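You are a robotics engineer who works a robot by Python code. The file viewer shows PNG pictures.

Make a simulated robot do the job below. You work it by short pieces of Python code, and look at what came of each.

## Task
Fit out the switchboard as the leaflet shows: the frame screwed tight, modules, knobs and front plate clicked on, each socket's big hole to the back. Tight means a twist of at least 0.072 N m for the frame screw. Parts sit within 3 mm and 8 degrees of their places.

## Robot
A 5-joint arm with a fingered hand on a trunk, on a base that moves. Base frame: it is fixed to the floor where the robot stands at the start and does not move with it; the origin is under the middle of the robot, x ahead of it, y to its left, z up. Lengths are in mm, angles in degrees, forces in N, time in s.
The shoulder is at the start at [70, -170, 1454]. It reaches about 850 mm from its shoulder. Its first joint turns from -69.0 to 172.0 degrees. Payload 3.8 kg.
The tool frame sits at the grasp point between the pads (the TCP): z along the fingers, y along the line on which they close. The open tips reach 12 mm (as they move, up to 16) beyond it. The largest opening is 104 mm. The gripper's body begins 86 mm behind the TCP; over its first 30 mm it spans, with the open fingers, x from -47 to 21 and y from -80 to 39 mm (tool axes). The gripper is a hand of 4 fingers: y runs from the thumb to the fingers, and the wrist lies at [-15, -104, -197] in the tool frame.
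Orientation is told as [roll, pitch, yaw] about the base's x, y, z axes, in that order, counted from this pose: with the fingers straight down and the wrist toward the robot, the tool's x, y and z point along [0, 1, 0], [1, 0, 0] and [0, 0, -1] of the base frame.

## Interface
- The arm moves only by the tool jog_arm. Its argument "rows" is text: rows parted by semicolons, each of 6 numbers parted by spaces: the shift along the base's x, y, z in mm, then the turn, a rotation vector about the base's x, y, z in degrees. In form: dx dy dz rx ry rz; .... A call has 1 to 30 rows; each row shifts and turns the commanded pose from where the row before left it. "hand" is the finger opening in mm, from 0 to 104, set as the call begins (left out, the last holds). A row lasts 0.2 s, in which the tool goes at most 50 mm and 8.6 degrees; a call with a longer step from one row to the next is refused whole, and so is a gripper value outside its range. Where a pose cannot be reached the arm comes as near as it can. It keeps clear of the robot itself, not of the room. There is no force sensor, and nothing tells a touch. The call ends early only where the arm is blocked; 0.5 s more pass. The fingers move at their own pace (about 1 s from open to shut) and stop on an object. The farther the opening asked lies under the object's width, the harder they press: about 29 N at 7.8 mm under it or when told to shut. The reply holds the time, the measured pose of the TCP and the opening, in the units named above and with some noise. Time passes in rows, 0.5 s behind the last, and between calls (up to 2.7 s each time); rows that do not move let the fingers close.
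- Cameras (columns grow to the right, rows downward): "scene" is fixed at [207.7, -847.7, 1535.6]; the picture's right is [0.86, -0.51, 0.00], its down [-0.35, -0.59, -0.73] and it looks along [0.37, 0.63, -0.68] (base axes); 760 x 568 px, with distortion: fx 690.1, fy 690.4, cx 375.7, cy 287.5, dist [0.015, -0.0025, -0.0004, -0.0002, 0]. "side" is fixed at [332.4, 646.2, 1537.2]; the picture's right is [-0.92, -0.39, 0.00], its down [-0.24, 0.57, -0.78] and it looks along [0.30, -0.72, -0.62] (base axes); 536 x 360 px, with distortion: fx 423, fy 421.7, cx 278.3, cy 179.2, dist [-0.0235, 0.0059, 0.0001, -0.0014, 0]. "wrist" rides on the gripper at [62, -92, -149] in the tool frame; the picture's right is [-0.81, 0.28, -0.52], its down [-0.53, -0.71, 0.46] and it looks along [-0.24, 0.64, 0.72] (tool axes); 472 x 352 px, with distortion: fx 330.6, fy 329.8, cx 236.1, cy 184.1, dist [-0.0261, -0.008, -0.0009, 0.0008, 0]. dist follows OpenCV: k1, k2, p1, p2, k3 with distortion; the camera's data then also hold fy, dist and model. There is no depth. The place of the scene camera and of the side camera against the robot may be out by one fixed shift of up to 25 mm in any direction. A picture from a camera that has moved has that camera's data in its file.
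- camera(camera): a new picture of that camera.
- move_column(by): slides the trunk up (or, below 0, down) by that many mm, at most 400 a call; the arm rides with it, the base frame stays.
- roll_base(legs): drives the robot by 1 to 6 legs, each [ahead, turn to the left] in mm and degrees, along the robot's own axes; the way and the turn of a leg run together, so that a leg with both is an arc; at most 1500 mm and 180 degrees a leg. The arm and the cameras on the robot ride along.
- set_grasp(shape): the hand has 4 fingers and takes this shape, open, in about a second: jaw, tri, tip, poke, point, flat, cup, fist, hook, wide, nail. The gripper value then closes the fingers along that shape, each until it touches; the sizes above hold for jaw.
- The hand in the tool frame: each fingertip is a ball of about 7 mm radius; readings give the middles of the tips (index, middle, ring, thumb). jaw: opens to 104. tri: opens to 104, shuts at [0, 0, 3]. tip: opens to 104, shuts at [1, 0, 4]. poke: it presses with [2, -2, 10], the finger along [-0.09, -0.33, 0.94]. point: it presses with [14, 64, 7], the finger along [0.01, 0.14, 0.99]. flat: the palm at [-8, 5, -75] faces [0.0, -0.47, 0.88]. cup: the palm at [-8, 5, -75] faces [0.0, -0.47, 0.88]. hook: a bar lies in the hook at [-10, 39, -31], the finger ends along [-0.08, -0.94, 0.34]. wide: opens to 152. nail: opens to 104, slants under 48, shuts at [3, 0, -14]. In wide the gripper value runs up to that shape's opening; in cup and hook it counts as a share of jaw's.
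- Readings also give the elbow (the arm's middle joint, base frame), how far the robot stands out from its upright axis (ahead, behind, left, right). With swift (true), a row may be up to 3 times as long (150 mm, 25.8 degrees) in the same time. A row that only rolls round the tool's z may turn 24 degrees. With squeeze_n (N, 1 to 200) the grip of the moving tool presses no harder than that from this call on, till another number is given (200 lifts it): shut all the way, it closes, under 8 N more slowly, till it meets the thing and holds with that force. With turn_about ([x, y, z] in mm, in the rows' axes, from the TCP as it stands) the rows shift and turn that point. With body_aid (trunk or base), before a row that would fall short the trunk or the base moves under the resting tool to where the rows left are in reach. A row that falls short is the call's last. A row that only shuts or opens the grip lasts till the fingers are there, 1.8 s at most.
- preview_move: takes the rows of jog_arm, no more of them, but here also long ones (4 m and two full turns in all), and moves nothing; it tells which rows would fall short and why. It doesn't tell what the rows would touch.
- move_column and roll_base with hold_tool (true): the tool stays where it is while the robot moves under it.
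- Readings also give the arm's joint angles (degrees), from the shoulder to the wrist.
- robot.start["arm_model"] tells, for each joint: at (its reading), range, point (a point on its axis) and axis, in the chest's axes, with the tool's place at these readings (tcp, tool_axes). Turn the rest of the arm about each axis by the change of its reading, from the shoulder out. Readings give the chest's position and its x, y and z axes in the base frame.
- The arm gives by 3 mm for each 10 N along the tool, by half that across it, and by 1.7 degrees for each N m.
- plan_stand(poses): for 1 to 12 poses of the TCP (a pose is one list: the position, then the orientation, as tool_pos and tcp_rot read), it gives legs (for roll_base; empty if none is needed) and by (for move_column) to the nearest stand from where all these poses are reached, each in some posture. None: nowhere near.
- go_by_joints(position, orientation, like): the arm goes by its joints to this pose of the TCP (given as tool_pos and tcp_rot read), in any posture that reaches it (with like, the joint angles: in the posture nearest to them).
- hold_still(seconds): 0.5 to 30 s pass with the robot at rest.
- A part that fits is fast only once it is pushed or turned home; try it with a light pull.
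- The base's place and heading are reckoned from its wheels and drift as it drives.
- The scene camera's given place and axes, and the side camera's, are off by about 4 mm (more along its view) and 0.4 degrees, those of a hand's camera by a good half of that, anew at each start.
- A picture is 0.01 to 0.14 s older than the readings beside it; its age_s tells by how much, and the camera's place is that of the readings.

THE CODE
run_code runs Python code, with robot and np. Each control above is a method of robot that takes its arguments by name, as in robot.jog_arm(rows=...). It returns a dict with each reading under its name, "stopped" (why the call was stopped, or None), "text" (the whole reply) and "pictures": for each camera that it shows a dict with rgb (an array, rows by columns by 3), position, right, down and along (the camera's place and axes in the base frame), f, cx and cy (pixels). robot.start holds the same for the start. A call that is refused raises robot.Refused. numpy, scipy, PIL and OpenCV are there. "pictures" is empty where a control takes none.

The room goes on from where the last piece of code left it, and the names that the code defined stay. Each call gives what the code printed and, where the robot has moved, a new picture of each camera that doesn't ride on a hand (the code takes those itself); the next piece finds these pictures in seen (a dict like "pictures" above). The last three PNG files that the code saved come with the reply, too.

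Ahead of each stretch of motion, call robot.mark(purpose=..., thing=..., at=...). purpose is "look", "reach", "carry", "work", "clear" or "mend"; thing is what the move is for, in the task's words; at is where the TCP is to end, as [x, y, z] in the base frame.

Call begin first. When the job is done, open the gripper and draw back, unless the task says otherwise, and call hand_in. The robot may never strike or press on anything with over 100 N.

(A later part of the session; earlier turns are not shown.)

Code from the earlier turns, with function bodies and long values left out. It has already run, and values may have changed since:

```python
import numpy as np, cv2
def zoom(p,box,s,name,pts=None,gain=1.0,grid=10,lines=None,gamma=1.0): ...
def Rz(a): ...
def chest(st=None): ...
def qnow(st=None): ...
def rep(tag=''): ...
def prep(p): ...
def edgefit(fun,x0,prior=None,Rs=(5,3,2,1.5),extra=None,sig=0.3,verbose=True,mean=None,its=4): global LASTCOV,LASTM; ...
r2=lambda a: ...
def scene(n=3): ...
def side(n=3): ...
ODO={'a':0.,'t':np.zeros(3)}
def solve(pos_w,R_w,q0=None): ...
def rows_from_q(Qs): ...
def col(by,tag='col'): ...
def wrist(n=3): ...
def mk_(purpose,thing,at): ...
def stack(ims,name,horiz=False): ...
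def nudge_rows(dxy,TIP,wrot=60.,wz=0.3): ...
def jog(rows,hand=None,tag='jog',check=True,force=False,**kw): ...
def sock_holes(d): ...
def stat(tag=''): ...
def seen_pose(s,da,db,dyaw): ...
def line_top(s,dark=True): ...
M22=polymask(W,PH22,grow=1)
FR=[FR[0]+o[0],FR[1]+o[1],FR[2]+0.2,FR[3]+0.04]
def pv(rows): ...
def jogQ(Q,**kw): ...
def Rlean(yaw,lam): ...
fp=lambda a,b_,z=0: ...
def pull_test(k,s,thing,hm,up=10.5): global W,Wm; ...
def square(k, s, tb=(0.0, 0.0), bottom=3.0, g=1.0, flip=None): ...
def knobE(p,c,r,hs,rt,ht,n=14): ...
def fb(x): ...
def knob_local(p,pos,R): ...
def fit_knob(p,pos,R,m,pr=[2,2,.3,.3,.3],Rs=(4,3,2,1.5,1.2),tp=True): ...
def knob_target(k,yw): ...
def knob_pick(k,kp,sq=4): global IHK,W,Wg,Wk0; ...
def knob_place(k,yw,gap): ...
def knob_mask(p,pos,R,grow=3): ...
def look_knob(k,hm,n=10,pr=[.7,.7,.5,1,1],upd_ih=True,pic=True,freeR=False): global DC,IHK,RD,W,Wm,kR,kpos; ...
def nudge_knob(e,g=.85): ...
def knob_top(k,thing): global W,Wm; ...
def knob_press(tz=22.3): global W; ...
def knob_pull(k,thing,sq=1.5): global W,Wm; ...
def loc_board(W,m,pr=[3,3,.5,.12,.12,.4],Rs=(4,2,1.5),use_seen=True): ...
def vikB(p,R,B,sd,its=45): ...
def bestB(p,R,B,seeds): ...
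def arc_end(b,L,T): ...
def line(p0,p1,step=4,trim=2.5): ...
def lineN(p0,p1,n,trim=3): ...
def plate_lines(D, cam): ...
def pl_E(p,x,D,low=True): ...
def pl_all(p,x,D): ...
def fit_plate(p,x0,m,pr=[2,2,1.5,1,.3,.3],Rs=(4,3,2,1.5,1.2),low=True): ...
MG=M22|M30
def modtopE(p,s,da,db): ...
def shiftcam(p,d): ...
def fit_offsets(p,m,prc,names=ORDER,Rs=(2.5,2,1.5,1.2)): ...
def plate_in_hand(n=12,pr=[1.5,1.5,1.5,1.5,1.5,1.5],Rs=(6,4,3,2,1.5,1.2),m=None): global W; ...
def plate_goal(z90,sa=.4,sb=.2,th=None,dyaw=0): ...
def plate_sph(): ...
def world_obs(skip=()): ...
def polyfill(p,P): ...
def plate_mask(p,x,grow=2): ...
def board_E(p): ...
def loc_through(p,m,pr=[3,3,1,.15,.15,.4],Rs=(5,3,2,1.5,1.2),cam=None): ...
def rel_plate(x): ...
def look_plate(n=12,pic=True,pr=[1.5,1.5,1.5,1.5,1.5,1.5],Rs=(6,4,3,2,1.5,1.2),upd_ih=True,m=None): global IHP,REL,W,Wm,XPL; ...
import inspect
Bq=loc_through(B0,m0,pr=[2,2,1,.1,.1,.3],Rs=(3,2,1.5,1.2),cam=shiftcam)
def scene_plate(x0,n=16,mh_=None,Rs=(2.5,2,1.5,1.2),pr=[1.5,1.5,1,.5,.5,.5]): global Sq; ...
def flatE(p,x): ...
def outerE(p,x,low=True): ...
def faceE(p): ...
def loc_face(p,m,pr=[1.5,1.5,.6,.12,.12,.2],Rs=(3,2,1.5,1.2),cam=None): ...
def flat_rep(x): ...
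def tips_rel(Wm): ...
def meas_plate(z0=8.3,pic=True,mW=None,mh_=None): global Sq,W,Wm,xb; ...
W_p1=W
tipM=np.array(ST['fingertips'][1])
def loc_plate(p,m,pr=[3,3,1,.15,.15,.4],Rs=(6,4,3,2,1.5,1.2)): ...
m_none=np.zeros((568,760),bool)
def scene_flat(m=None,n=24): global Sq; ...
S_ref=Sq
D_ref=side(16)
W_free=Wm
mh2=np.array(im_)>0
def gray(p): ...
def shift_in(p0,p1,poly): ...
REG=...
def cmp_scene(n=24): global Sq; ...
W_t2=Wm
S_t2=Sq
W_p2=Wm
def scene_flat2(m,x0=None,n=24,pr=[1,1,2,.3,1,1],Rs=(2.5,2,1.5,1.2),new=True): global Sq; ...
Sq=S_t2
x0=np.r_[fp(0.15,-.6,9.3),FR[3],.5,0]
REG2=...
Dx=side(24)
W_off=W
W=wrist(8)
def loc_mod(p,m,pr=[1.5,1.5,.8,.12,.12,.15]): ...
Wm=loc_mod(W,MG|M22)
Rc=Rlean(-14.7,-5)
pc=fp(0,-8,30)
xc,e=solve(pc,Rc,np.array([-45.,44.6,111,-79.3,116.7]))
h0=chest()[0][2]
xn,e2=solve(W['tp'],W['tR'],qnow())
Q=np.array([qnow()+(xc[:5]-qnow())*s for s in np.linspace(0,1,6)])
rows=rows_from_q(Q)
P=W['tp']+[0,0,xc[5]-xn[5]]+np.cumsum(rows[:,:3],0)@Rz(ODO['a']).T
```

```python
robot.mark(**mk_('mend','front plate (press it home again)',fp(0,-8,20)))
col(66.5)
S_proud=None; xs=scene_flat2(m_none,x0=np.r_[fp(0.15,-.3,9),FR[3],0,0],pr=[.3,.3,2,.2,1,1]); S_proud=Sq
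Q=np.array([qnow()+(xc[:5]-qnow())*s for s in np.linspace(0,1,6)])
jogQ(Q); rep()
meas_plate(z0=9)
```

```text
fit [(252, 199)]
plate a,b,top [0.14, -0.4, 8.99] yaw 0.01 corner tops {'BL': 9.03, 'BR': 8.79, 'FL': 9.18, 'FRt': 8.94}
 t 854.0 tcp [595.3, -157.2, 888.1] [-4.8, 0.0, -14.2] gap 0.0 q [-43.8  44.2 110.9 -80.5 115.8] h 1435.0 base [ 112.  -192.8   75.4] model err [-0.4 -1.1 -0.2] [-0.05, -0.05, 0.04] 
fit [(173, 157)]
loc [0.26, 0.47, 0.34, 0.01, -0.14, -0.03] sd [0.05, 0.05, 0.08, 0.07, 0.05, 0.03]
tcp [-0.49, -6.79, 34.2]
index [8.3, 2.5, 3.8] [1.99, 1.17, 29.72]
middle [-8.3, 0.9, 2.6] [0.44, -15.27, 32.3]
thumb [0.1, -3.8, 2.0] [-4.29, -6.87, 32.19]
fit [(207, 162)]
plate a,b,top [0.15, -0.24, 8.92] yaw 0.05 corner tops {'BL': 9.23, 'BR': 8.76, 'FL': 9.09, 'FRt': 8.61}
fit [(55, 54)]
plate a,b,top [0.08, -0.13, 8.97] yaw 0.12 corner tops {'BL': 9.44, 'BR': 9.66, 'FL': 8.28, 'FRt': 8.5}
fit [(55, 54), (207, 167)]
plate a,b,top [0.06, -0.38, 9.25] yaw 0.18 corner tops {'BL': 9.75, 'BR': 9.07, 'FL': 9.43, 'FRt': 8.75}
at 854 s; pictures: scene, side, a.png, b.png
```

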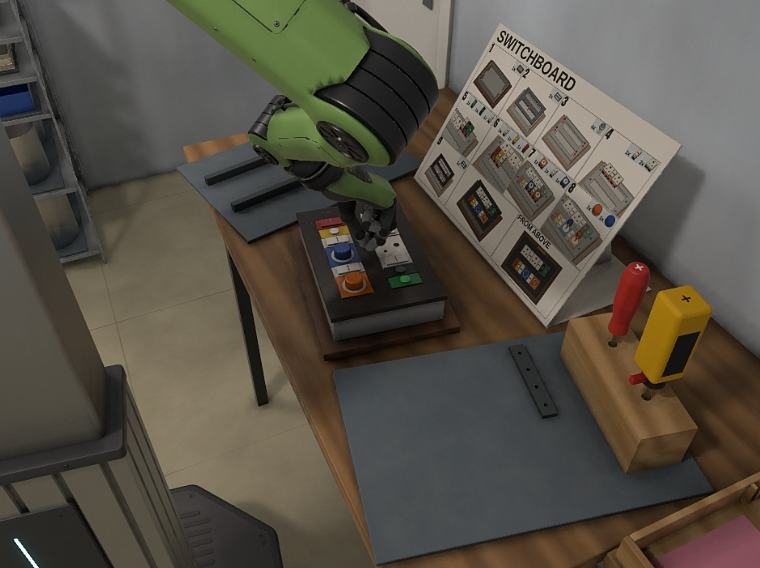

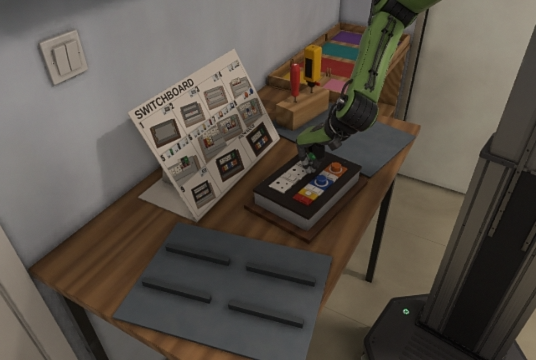

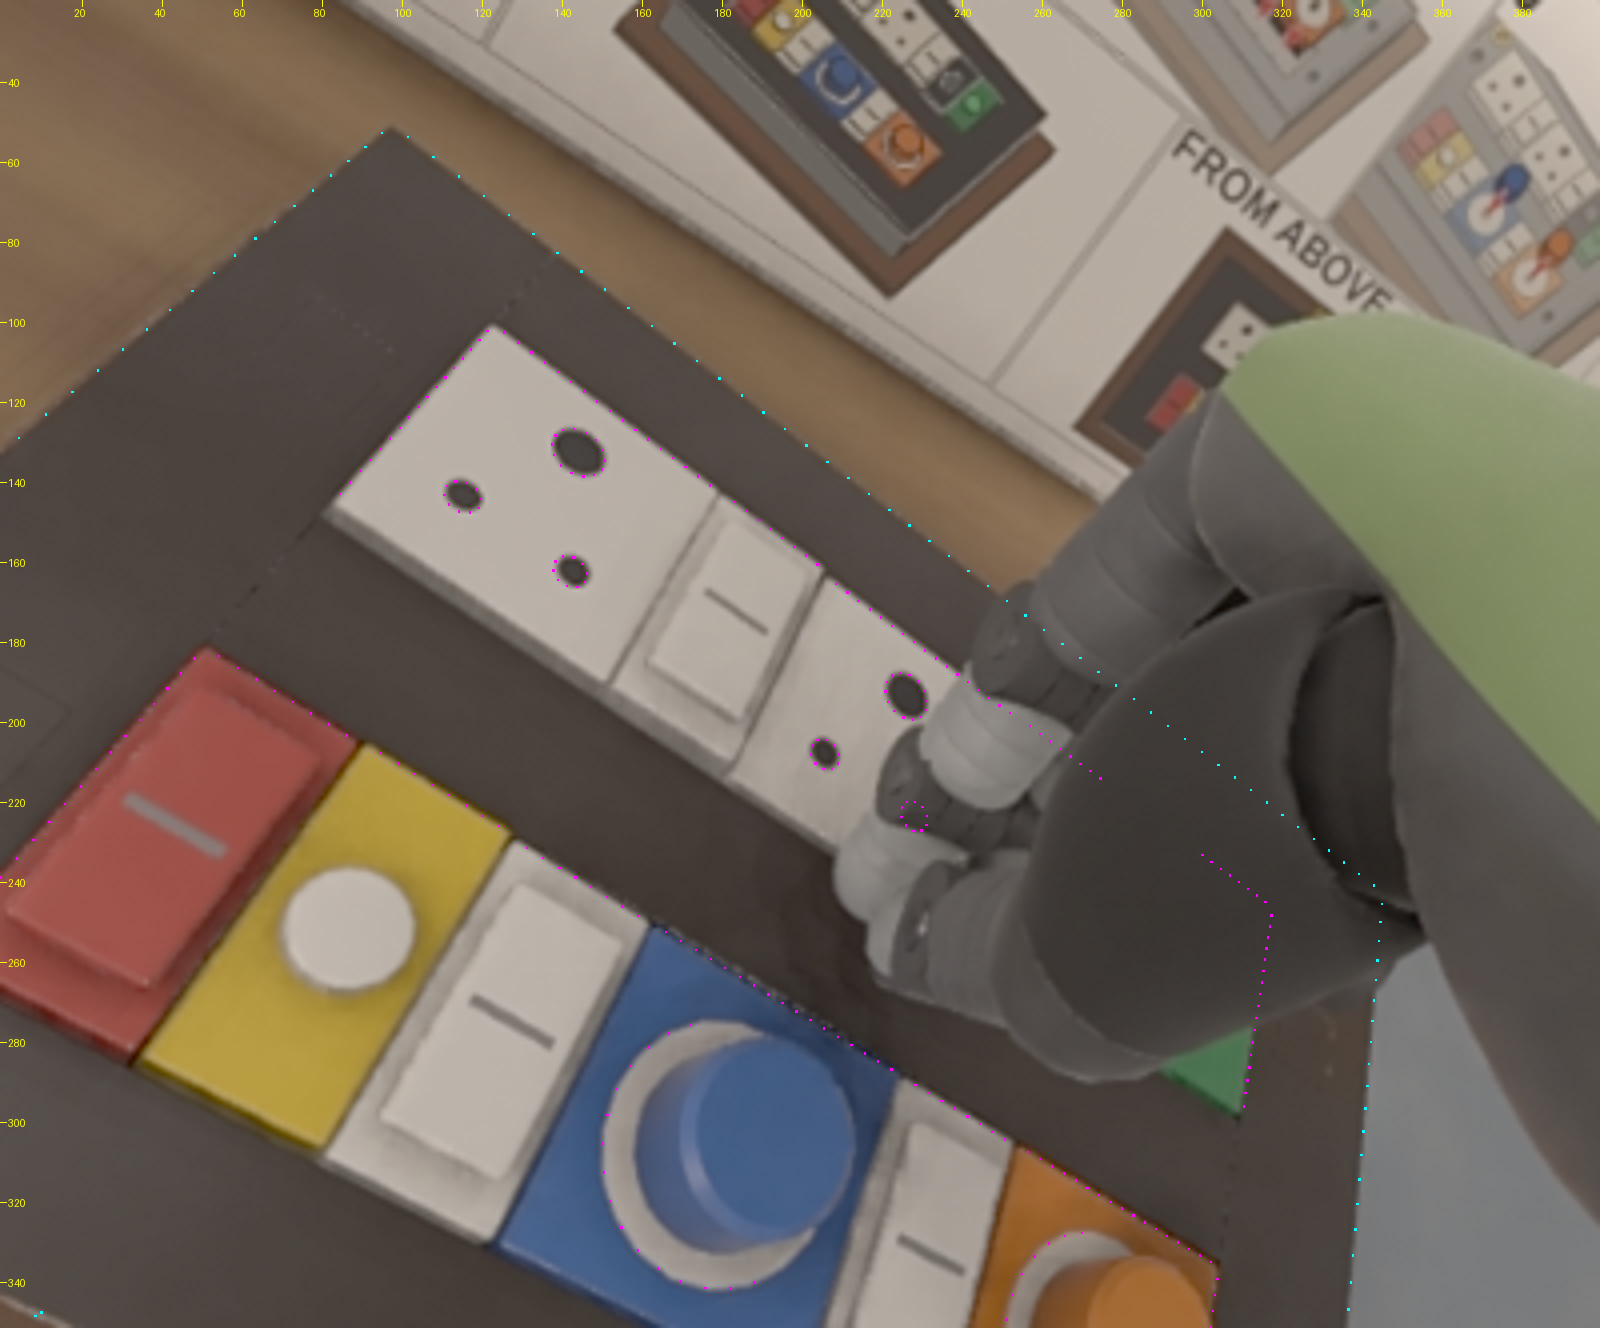

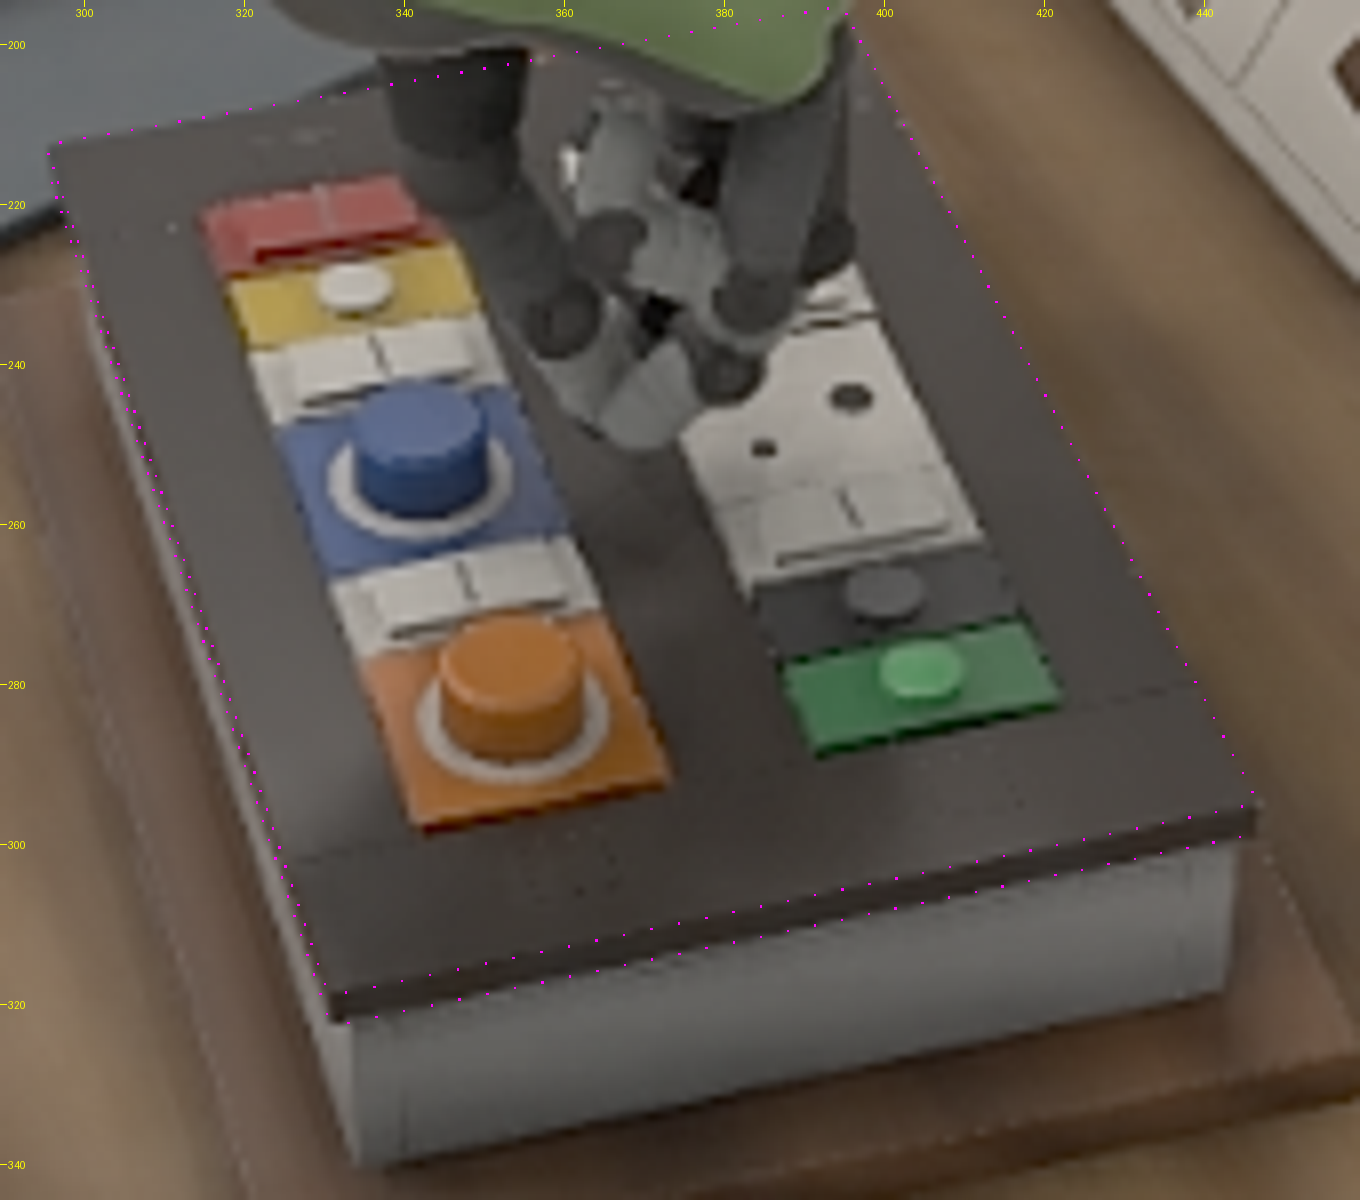

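```python
z1=Wm['tp'][2]; dd=z1-FR[2]-11.5; col(-dd); stat('press'); meas_plate(pic=False); print('compression',r2(dd-(z1-Wm['tp'][2])))
S_p3=Sq
print({k:r2(shift_in(S_ref,Sq,v)) for k,v in {**REG,**REG2}.items() if k in ('plate near corner','orange','wood corner','near back corner','leaflet','yellow','green')})
```

```text
press t 855.0 z 874.0 rot [-4.5, -0.6, -14.5] gap 0.0 tips [8.3, 2.5, 3.8] [-8.3, 0.9, 2.6] [0.1, -3.8, 2.0] trunk 75.0
fit [(157, 144)]
loc [0.82, 0.74, 0.09, -0.01, -0.19, 0.09] sd [0.04, 0.03, 0.08, 0.07, 0.05, 0.03]
tcp [-0.24, -6.58, 20.48]
index [8.3, 2.5, 3.8] [2.32, 1.4, 16.08]
middle [-8.3, 0.9, 2.6] [0.69, -15.06, 18.54]
thumb [0.1, -3.8, 2.0] [-4.01, -6.64, 18.43]
fit [(206, 158)]
plate a,b,top [0.07, -0.13, 8.03] yaw 0.12 corner tops {'BL': 8.01, 'BR': 7.78, 'FL': 8.28, 'FRt': 8.05}
fit [(56, 56)]
plate a,b,top [0.05, 0.14, 8.05] yaw 0.17 corner tops {'BL': 8.41, 'BR': 8.35, 'FL': 7.75, 'FRt': 7.69}
fit [(56, 56), (207, 155)]
plate a,b,top [0.03, -0.02, 8.22] yaw 0.2 corner tops {'BL': 8.61, 'BR': 7.95, 'FL': 8.48, 'FRt': 7.83}
compression 8.98
{'plate near corner': [-1.79, -0.98], 'orange': [0.02, 0.12], 'wood corner': [0.01, -0.02], 'leaflet': [-0.11, -0.06], 'near back corner': [-0.07, -0.16], 'yellow': [0.14, -0.02], 'green': [0.02, 0.02]}
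at 855 s; pictures: scene, side
```

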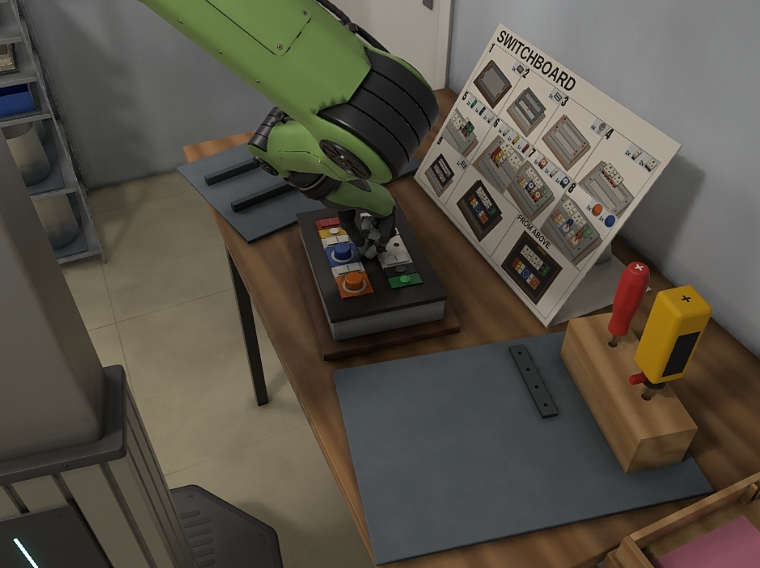

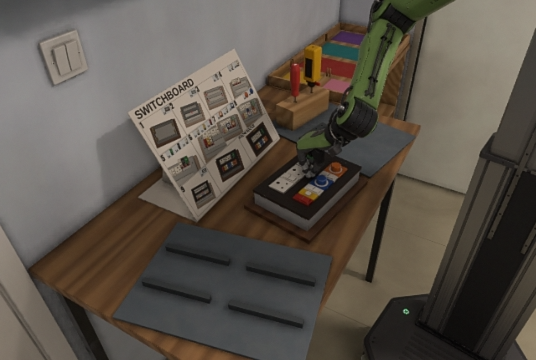

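```python
col(19); stat('up'); meas_plate(pic=False); S_up2=Sq
```

```text
up t 855.8 z 884.6 rot [-4.7, -0.1, -14.2] gap 0.0 tips [8.3, 2.5, 3.8] [-8.8, 1.5, 2.9] [-0.9, -3.1, 1.6] trunk 56.0
fit [(167, 151)]
loc [0.33, 0.37, 0.26, -0.03, -0.16, 0.03] sd [0.05, 0.05, 0.09, 0.07, 0.05, 0.03]
tcp [-1.12, -7.19, 30.93]
index [8.3, 2.5, 3.8] [1.37, 0.78, 26.46]
middle [-8.8, 1.5, 2.9] [0.42, -16.19, 28.77]
thumb [-0.9, -3.1, 1.6] [-4.21, -8.23, 29.39]
fit [(209, 162)]
plate a,b,top [0.06, -0.07, 7.99] yaw 0.1 corner tops {'BL': 7.97, 'BR': 7.73, 'FL': 8.24, 'FRt': 8.0}
fit [(56, 56)]
plate a,b,top [0.06, 0.17, 8.06] yaw 0.17 corner tops {'BL': 8.52, 'BR': 8.23, 'FL': 7.89, 'FRt': 7.6}
fit [(56, 54), (208, 154)]
plate a,b,top [0.03, 0.04, 8.17] yaw 0.18 corner tops {'BL': 8.66, 'BR': 7.93, 'FL': 8.42, 'FRt': 7.69}
at 856 s; pictures: scene, side
```

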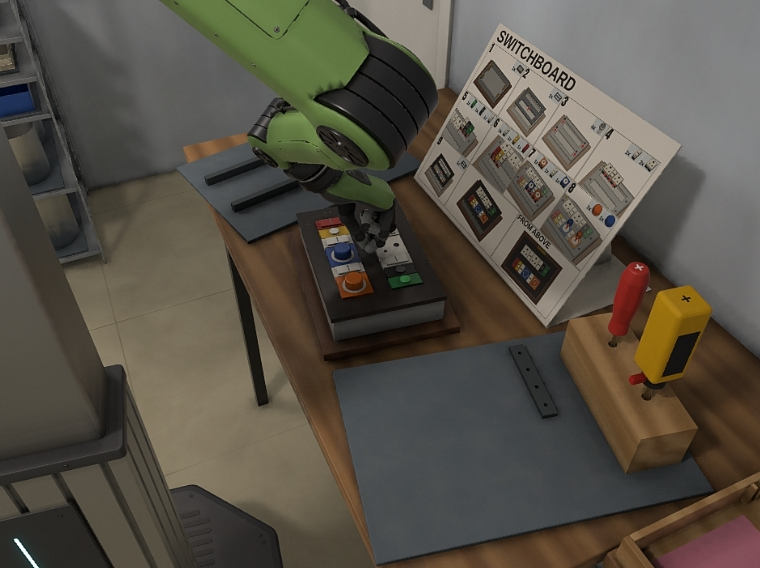

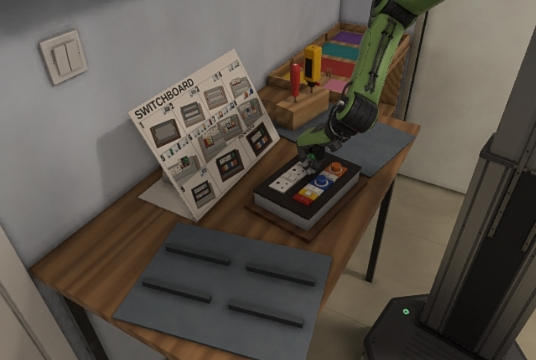

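```python
robot.mark(**mk_('work','front plate (press it fully home)',fp(0,-7,20)))
z1=Wm['tp'][2]; dd=z1-FR[2]-6.7; r=col(-dd); stat('press'); print(r['stopped']); meas_plate(pic=True); print('compression',r2(dd-(z1-Wm['tp'][2])))
S_p4=Sq
```

```text
press t 856.9 z 873.6 rot [-4.4, -1.4, -14.6] gap 0.0 tips [8.5, 3.5, 3.1] [-8.5, 3.1, 3.3] [0.8, -4.7, 2.6] trunk 79.0
the arm was blocked; the commanded pose is now the measured one
fit [(134, 122)]
loc [0.58, 0.36, 0.04, -0.06, -0.14, 0.06] sd [0.05, 0.03, 0.09, 0.08, 0.05, 0.04]
tcp [3.14, -3.61, 20.08]
index [8.5, 3.5, 3.1] [6.77, 4.61, 16.43]
middle [-8.5, 3.1, 3.3] [6.28, -12.35, 17.52]
thumb [0.8, -4.7, 2.6] [-1.48, -3.0, 17.31]
fit [(207, 162)]
plate a,b,top [0.07, -0.12, 8.0] yaw 0.1 corner tops {'BL': 7.97, 'BR': 7.82, 'FL': 8.19, 'FRt': 8.03}
fit [(54, 54)]
plate a,b,top [0.27, 0.1, 8.05] yaw 0.19 corner tops {'BL': 8.32, 'BR': 8.16, 'FL': 7.93, 'FRt': 7.77}
fit [(54, 54), (207, 156)]
plate a,b,top [0.03, -0.01, 8.16] yaw 0.17 corner tops {'BL': 8.58, 'BR': 7.98, 'FL': 8.33, 'FRt': 7.73}
compression 13.38
at 857 s; pictures: scene, side, a.png, b.png
```

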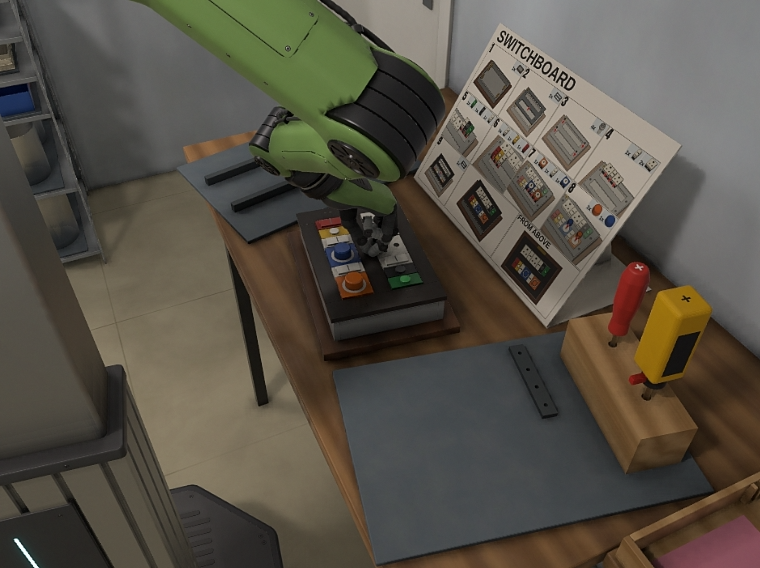

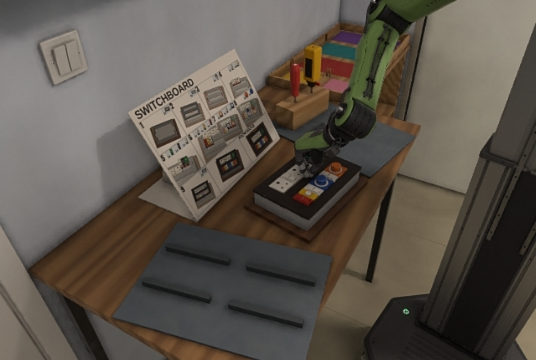

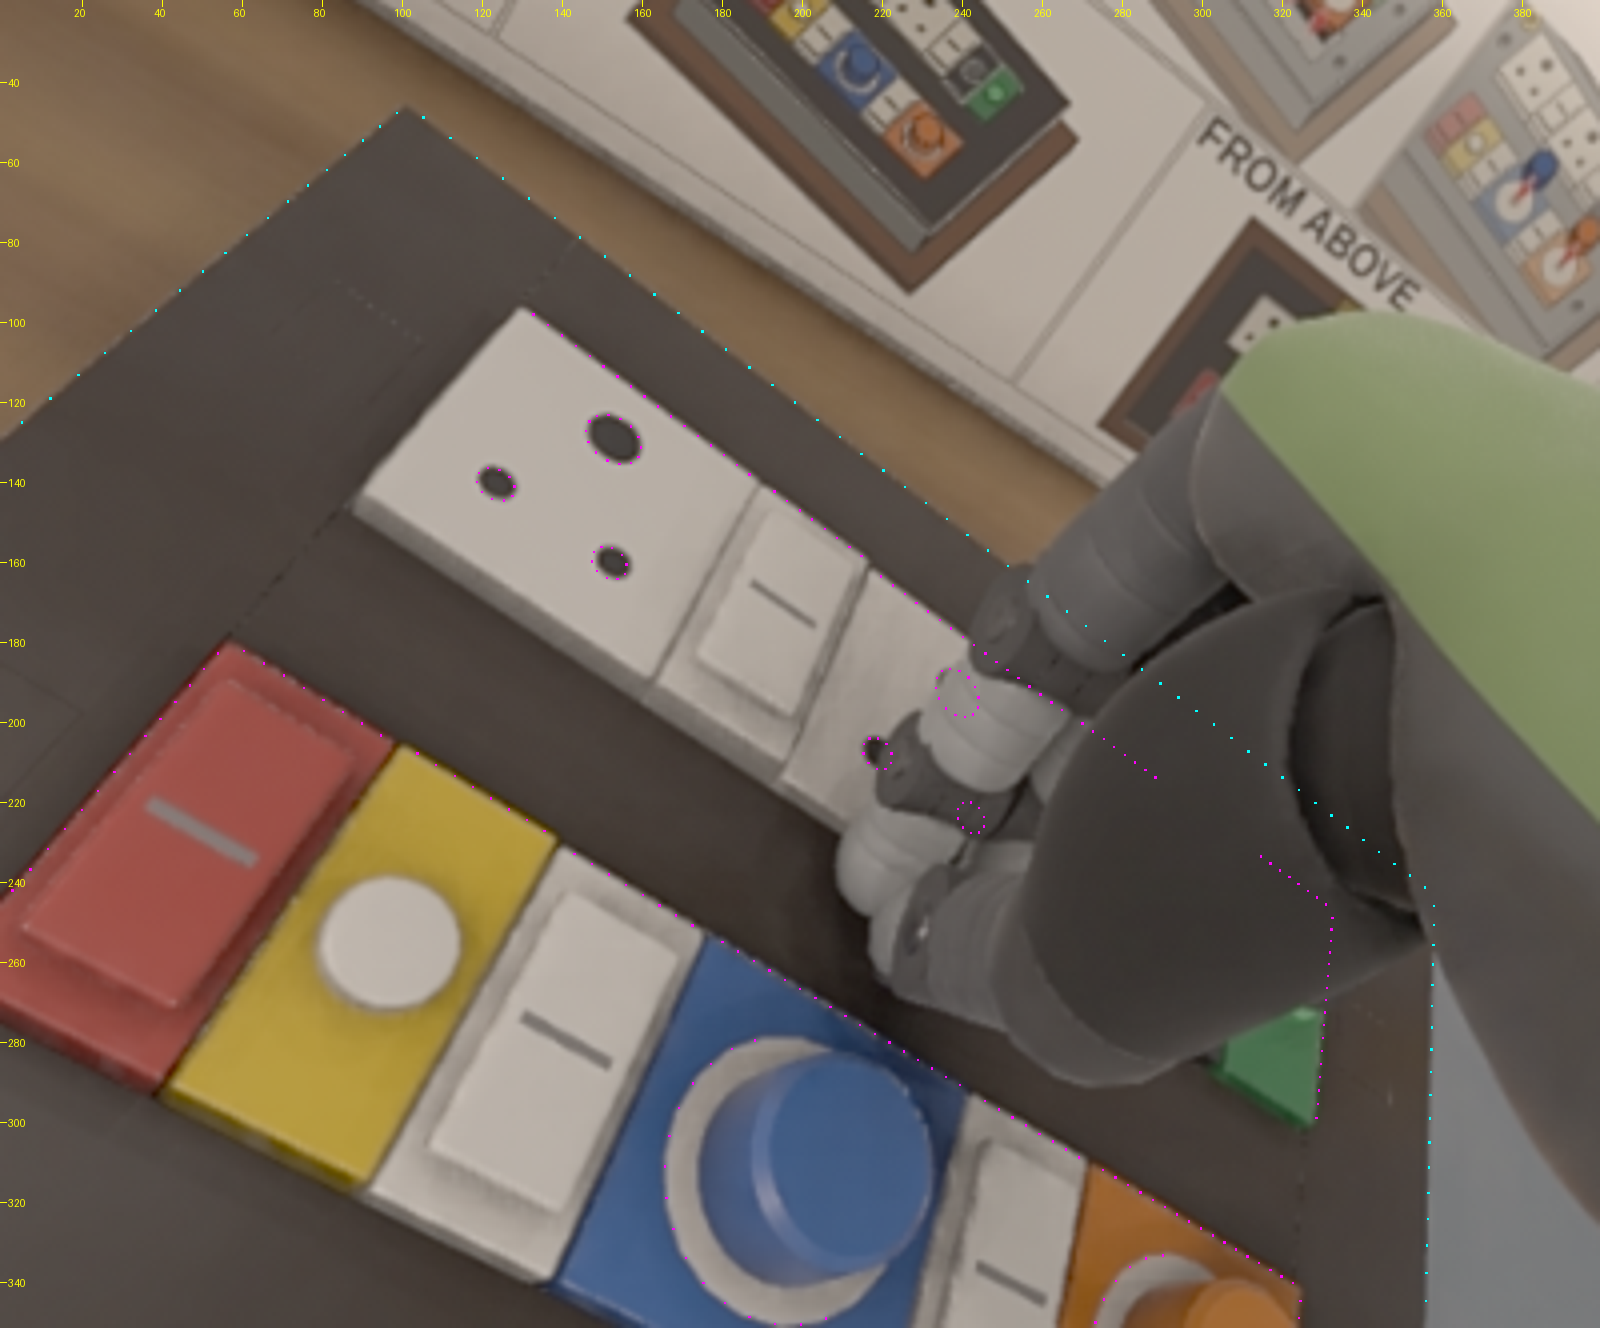

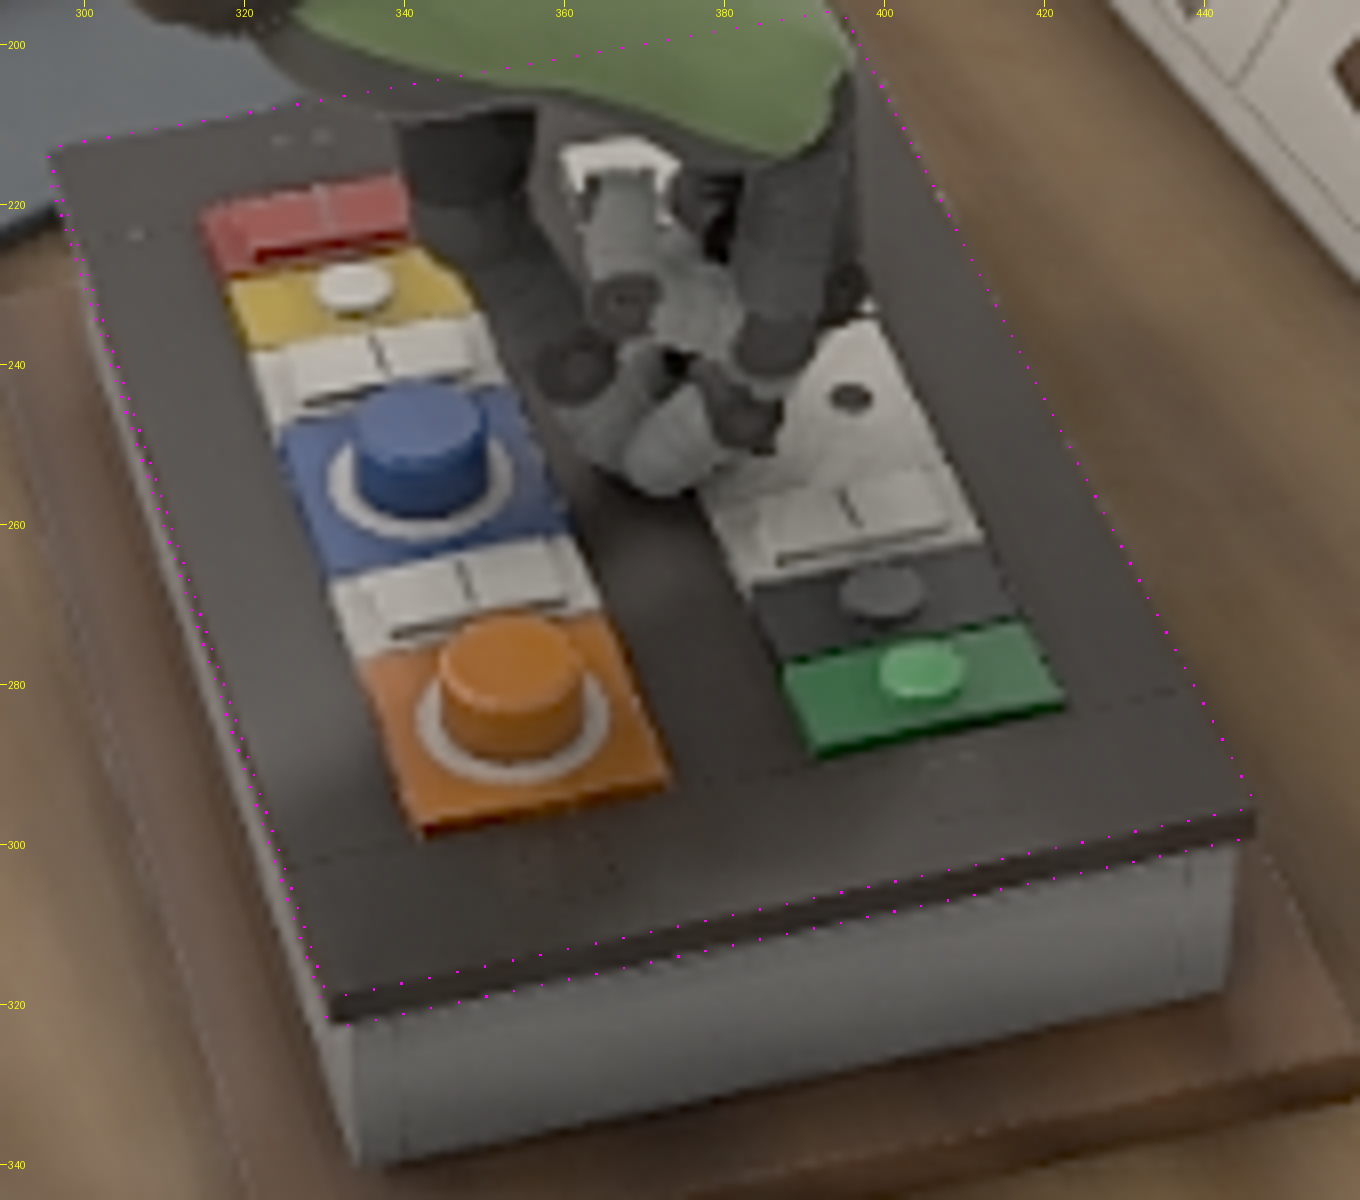

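```python
import linecache
fn=pull_test.__code__.co_filename; print(fn, meas_plate.__code__.co_filename)
import re
pre=re.match(r'\D*',fn).group(0)
mine=[k for k in linecache.cache if k.startswith(pre) and re.fullmatch(re.escape(pre)+r'\d+\D*',k)]
mine.sort(key=lambda k:int(re.search(r'\d+',k).group(0))); print(len(mine))
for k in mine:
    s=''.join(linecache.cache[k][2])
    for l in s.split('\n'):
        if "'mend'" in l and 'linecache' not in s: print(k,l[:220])
```

```text
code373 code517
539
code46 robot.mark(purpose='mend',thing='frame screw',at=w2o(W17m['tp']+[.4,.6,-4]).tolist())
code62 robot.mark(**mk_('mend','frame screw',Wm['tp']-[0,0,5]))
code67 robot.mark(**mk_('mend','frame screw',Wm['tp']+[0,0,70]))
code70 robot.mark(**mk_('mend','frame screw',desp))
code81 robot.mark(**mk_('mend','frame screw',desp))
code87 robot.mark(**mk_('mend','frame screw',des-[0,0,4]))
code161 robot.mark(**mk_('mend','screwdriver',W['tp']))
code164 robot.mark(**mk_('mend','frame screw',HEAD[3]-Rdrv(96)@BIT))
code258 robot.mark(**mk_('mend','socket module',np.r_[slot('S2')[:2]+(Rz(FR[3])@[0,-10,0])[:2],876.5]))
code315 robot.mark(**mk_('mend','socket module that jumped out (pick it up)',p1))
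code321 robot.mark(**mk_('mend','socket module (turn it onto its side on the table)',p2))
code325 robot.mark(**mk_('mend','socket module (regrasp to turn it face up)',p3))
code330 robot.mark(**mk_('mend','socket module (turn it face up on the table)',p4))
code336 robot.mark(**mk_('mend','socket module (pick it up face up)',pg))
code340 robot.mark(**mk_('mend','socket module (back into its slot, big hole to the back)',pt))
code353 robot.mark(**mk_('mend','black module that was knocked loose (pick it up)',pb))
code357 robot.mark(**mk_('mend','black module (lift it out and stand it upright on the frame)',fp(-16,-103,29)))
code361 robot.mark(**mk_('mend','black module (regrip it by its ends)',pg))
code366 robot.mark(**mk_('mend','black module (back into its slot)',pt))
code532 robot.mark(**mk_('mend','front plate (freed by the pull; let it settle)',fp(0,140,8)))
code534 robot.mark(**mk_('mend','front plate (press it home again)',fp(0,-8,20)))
at 857 s; pictures: none, as the robot has not moved
```

```python
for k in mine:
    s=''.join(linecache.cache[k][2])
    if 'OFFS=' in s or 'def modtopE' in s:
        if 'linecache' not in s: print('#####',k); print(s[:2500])
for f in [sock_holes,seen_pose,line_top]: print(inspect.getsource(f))
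stack([zoom(p,(352,202,422,272),14,None,gamma=1.3,grid=10) for p in (Bq,S_ref)],'a.png',True)
stack([zoom(W_p1,(60,70,260,250),5,None,gamma=.8,grid=20),zoom(W_free,(280,240,420,352),7,None,gamma=.8,grid=20)],'b.png',True)
```

```text
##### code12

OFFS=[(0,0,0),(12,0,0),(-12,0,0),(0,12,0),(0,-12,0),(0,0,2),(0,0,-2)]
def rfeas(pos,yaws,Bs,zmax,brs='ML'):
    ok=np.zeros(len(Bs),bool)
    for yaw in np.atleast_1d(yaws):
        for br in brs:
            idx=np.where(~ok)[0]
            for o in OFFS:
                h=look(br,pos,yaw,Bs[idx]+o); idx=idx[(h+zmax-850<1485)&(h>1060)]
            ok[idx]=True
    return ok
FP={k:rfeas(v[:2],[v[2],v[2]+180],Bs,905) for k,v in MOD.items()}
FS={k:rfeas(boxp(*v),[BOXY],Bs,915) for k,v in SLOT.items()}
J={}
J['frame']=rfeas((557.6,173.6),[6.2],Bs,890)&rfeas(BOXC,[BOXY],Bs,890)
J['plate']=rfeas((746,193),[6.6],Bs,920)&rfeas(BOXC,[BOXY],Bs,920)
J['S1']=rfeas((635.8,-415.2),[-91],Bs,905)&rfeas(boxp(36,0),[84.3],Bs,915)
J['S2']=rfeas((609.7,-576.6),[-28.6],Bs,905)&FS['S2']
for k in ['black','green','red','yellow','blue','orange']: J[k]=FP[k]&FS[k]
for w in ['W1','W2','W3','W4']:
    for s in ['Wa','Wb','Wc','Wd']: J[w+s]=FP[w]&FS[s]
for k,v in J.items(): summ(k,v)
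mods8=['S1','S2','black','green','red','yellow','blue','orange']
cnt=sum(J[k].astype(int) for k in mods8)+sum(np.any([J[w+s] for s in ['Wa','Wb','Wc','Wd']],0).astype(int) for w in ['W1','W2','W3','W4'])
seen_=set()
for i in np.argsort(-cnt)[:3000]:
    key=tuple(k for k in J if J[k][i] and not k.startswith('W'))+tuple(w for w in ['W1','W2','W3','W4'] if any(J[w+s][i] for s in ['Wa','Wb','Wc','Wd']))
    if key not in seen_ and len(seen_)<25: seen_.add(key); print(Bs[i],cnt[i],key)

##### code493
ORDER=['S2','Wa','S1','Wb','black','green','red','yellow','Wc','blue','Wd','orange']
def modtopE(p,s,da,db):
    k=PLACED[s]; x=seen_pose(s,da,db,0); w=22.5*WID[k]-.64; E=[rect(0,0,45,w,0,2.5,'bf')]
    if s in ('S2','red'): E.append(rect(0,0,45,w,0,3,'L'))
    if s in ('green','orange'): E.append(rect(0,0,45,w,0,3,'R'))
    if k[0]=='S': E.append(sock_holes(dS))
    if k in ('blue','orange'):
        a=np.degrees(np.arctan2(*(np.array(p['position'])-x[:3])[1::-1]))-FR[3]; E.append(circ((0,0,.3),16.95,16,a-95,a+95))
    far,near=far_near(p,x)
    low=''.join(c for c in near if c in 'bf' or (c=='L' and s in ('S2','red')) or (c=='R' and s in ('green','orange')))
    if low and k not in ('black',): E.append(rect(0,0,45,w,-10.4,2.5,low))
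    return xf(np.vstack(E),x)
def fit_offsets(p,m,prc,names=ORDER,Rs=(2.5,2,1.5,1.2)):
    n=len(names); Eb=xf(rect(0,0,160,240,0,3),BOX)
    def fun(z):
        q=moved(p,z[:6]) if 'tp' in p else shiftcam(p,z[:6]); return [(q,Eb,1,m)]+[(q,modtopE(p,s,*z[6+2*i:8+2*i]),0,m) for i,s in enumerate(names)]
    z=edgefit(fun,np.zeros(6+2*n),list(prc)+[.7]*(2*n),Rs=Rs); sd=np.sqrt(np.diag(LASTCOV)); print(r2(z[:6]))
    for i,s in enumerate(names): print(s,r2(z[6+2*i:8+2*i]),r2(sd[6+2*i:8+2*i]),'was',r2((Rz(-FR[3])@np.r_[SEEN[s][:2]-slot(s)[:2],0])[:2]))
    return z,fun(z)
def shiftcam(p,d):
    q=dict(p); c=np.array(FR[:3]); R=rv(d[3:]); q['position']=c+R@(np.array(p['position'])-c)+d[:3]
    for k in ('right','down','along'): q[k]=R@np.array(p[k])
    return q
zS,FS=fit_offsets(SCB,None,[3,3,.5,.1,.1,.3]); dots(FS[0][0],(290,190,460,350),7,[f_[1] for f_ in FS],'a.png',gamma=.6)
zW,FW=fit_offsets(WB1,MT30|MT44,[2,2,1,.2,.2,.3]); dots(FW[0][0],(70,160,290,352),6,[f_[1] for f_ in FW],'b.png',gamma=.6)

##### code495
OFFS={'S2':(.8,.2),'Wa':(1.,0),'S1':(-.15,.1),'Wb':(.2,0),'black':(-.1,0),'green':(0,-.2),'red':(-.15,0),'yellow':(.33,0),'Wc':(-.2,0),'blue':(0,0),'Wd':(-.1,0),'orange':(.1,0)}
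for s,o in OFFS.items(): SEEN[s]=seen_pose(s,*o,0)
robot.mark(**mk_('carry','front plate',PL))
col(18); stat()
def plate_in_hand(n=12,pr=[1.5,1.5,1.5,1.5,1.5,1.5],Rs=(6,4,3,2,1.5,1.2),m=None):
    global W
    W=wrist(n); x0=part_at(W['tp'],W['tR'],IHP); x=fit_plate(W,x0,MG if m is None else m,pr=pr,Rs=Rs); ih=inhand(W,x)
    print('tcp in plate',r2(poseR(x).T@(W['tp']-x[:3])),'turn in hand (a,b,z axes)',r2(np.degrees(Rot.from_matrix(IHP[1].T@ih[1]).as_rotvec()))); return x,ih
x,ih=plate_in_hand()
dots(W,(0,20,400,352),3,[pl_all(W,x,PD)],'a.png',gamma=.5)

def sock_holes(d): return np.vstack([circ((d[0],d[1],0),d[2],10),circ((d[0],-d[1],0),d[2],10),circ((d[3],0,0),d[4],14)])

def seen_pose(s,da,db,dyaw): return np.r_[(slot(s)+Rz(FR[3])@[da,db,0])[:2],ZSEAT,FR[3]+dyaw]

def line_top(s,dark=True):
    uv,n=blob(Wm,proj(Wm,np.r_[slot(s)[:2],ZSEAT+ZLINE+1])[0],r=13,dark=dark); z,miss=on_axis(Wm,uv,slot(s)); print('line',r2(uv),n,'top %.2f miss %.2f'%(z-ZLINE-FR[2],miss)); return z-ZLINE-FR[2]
at 857 s; pictures: a.png, b.png
```

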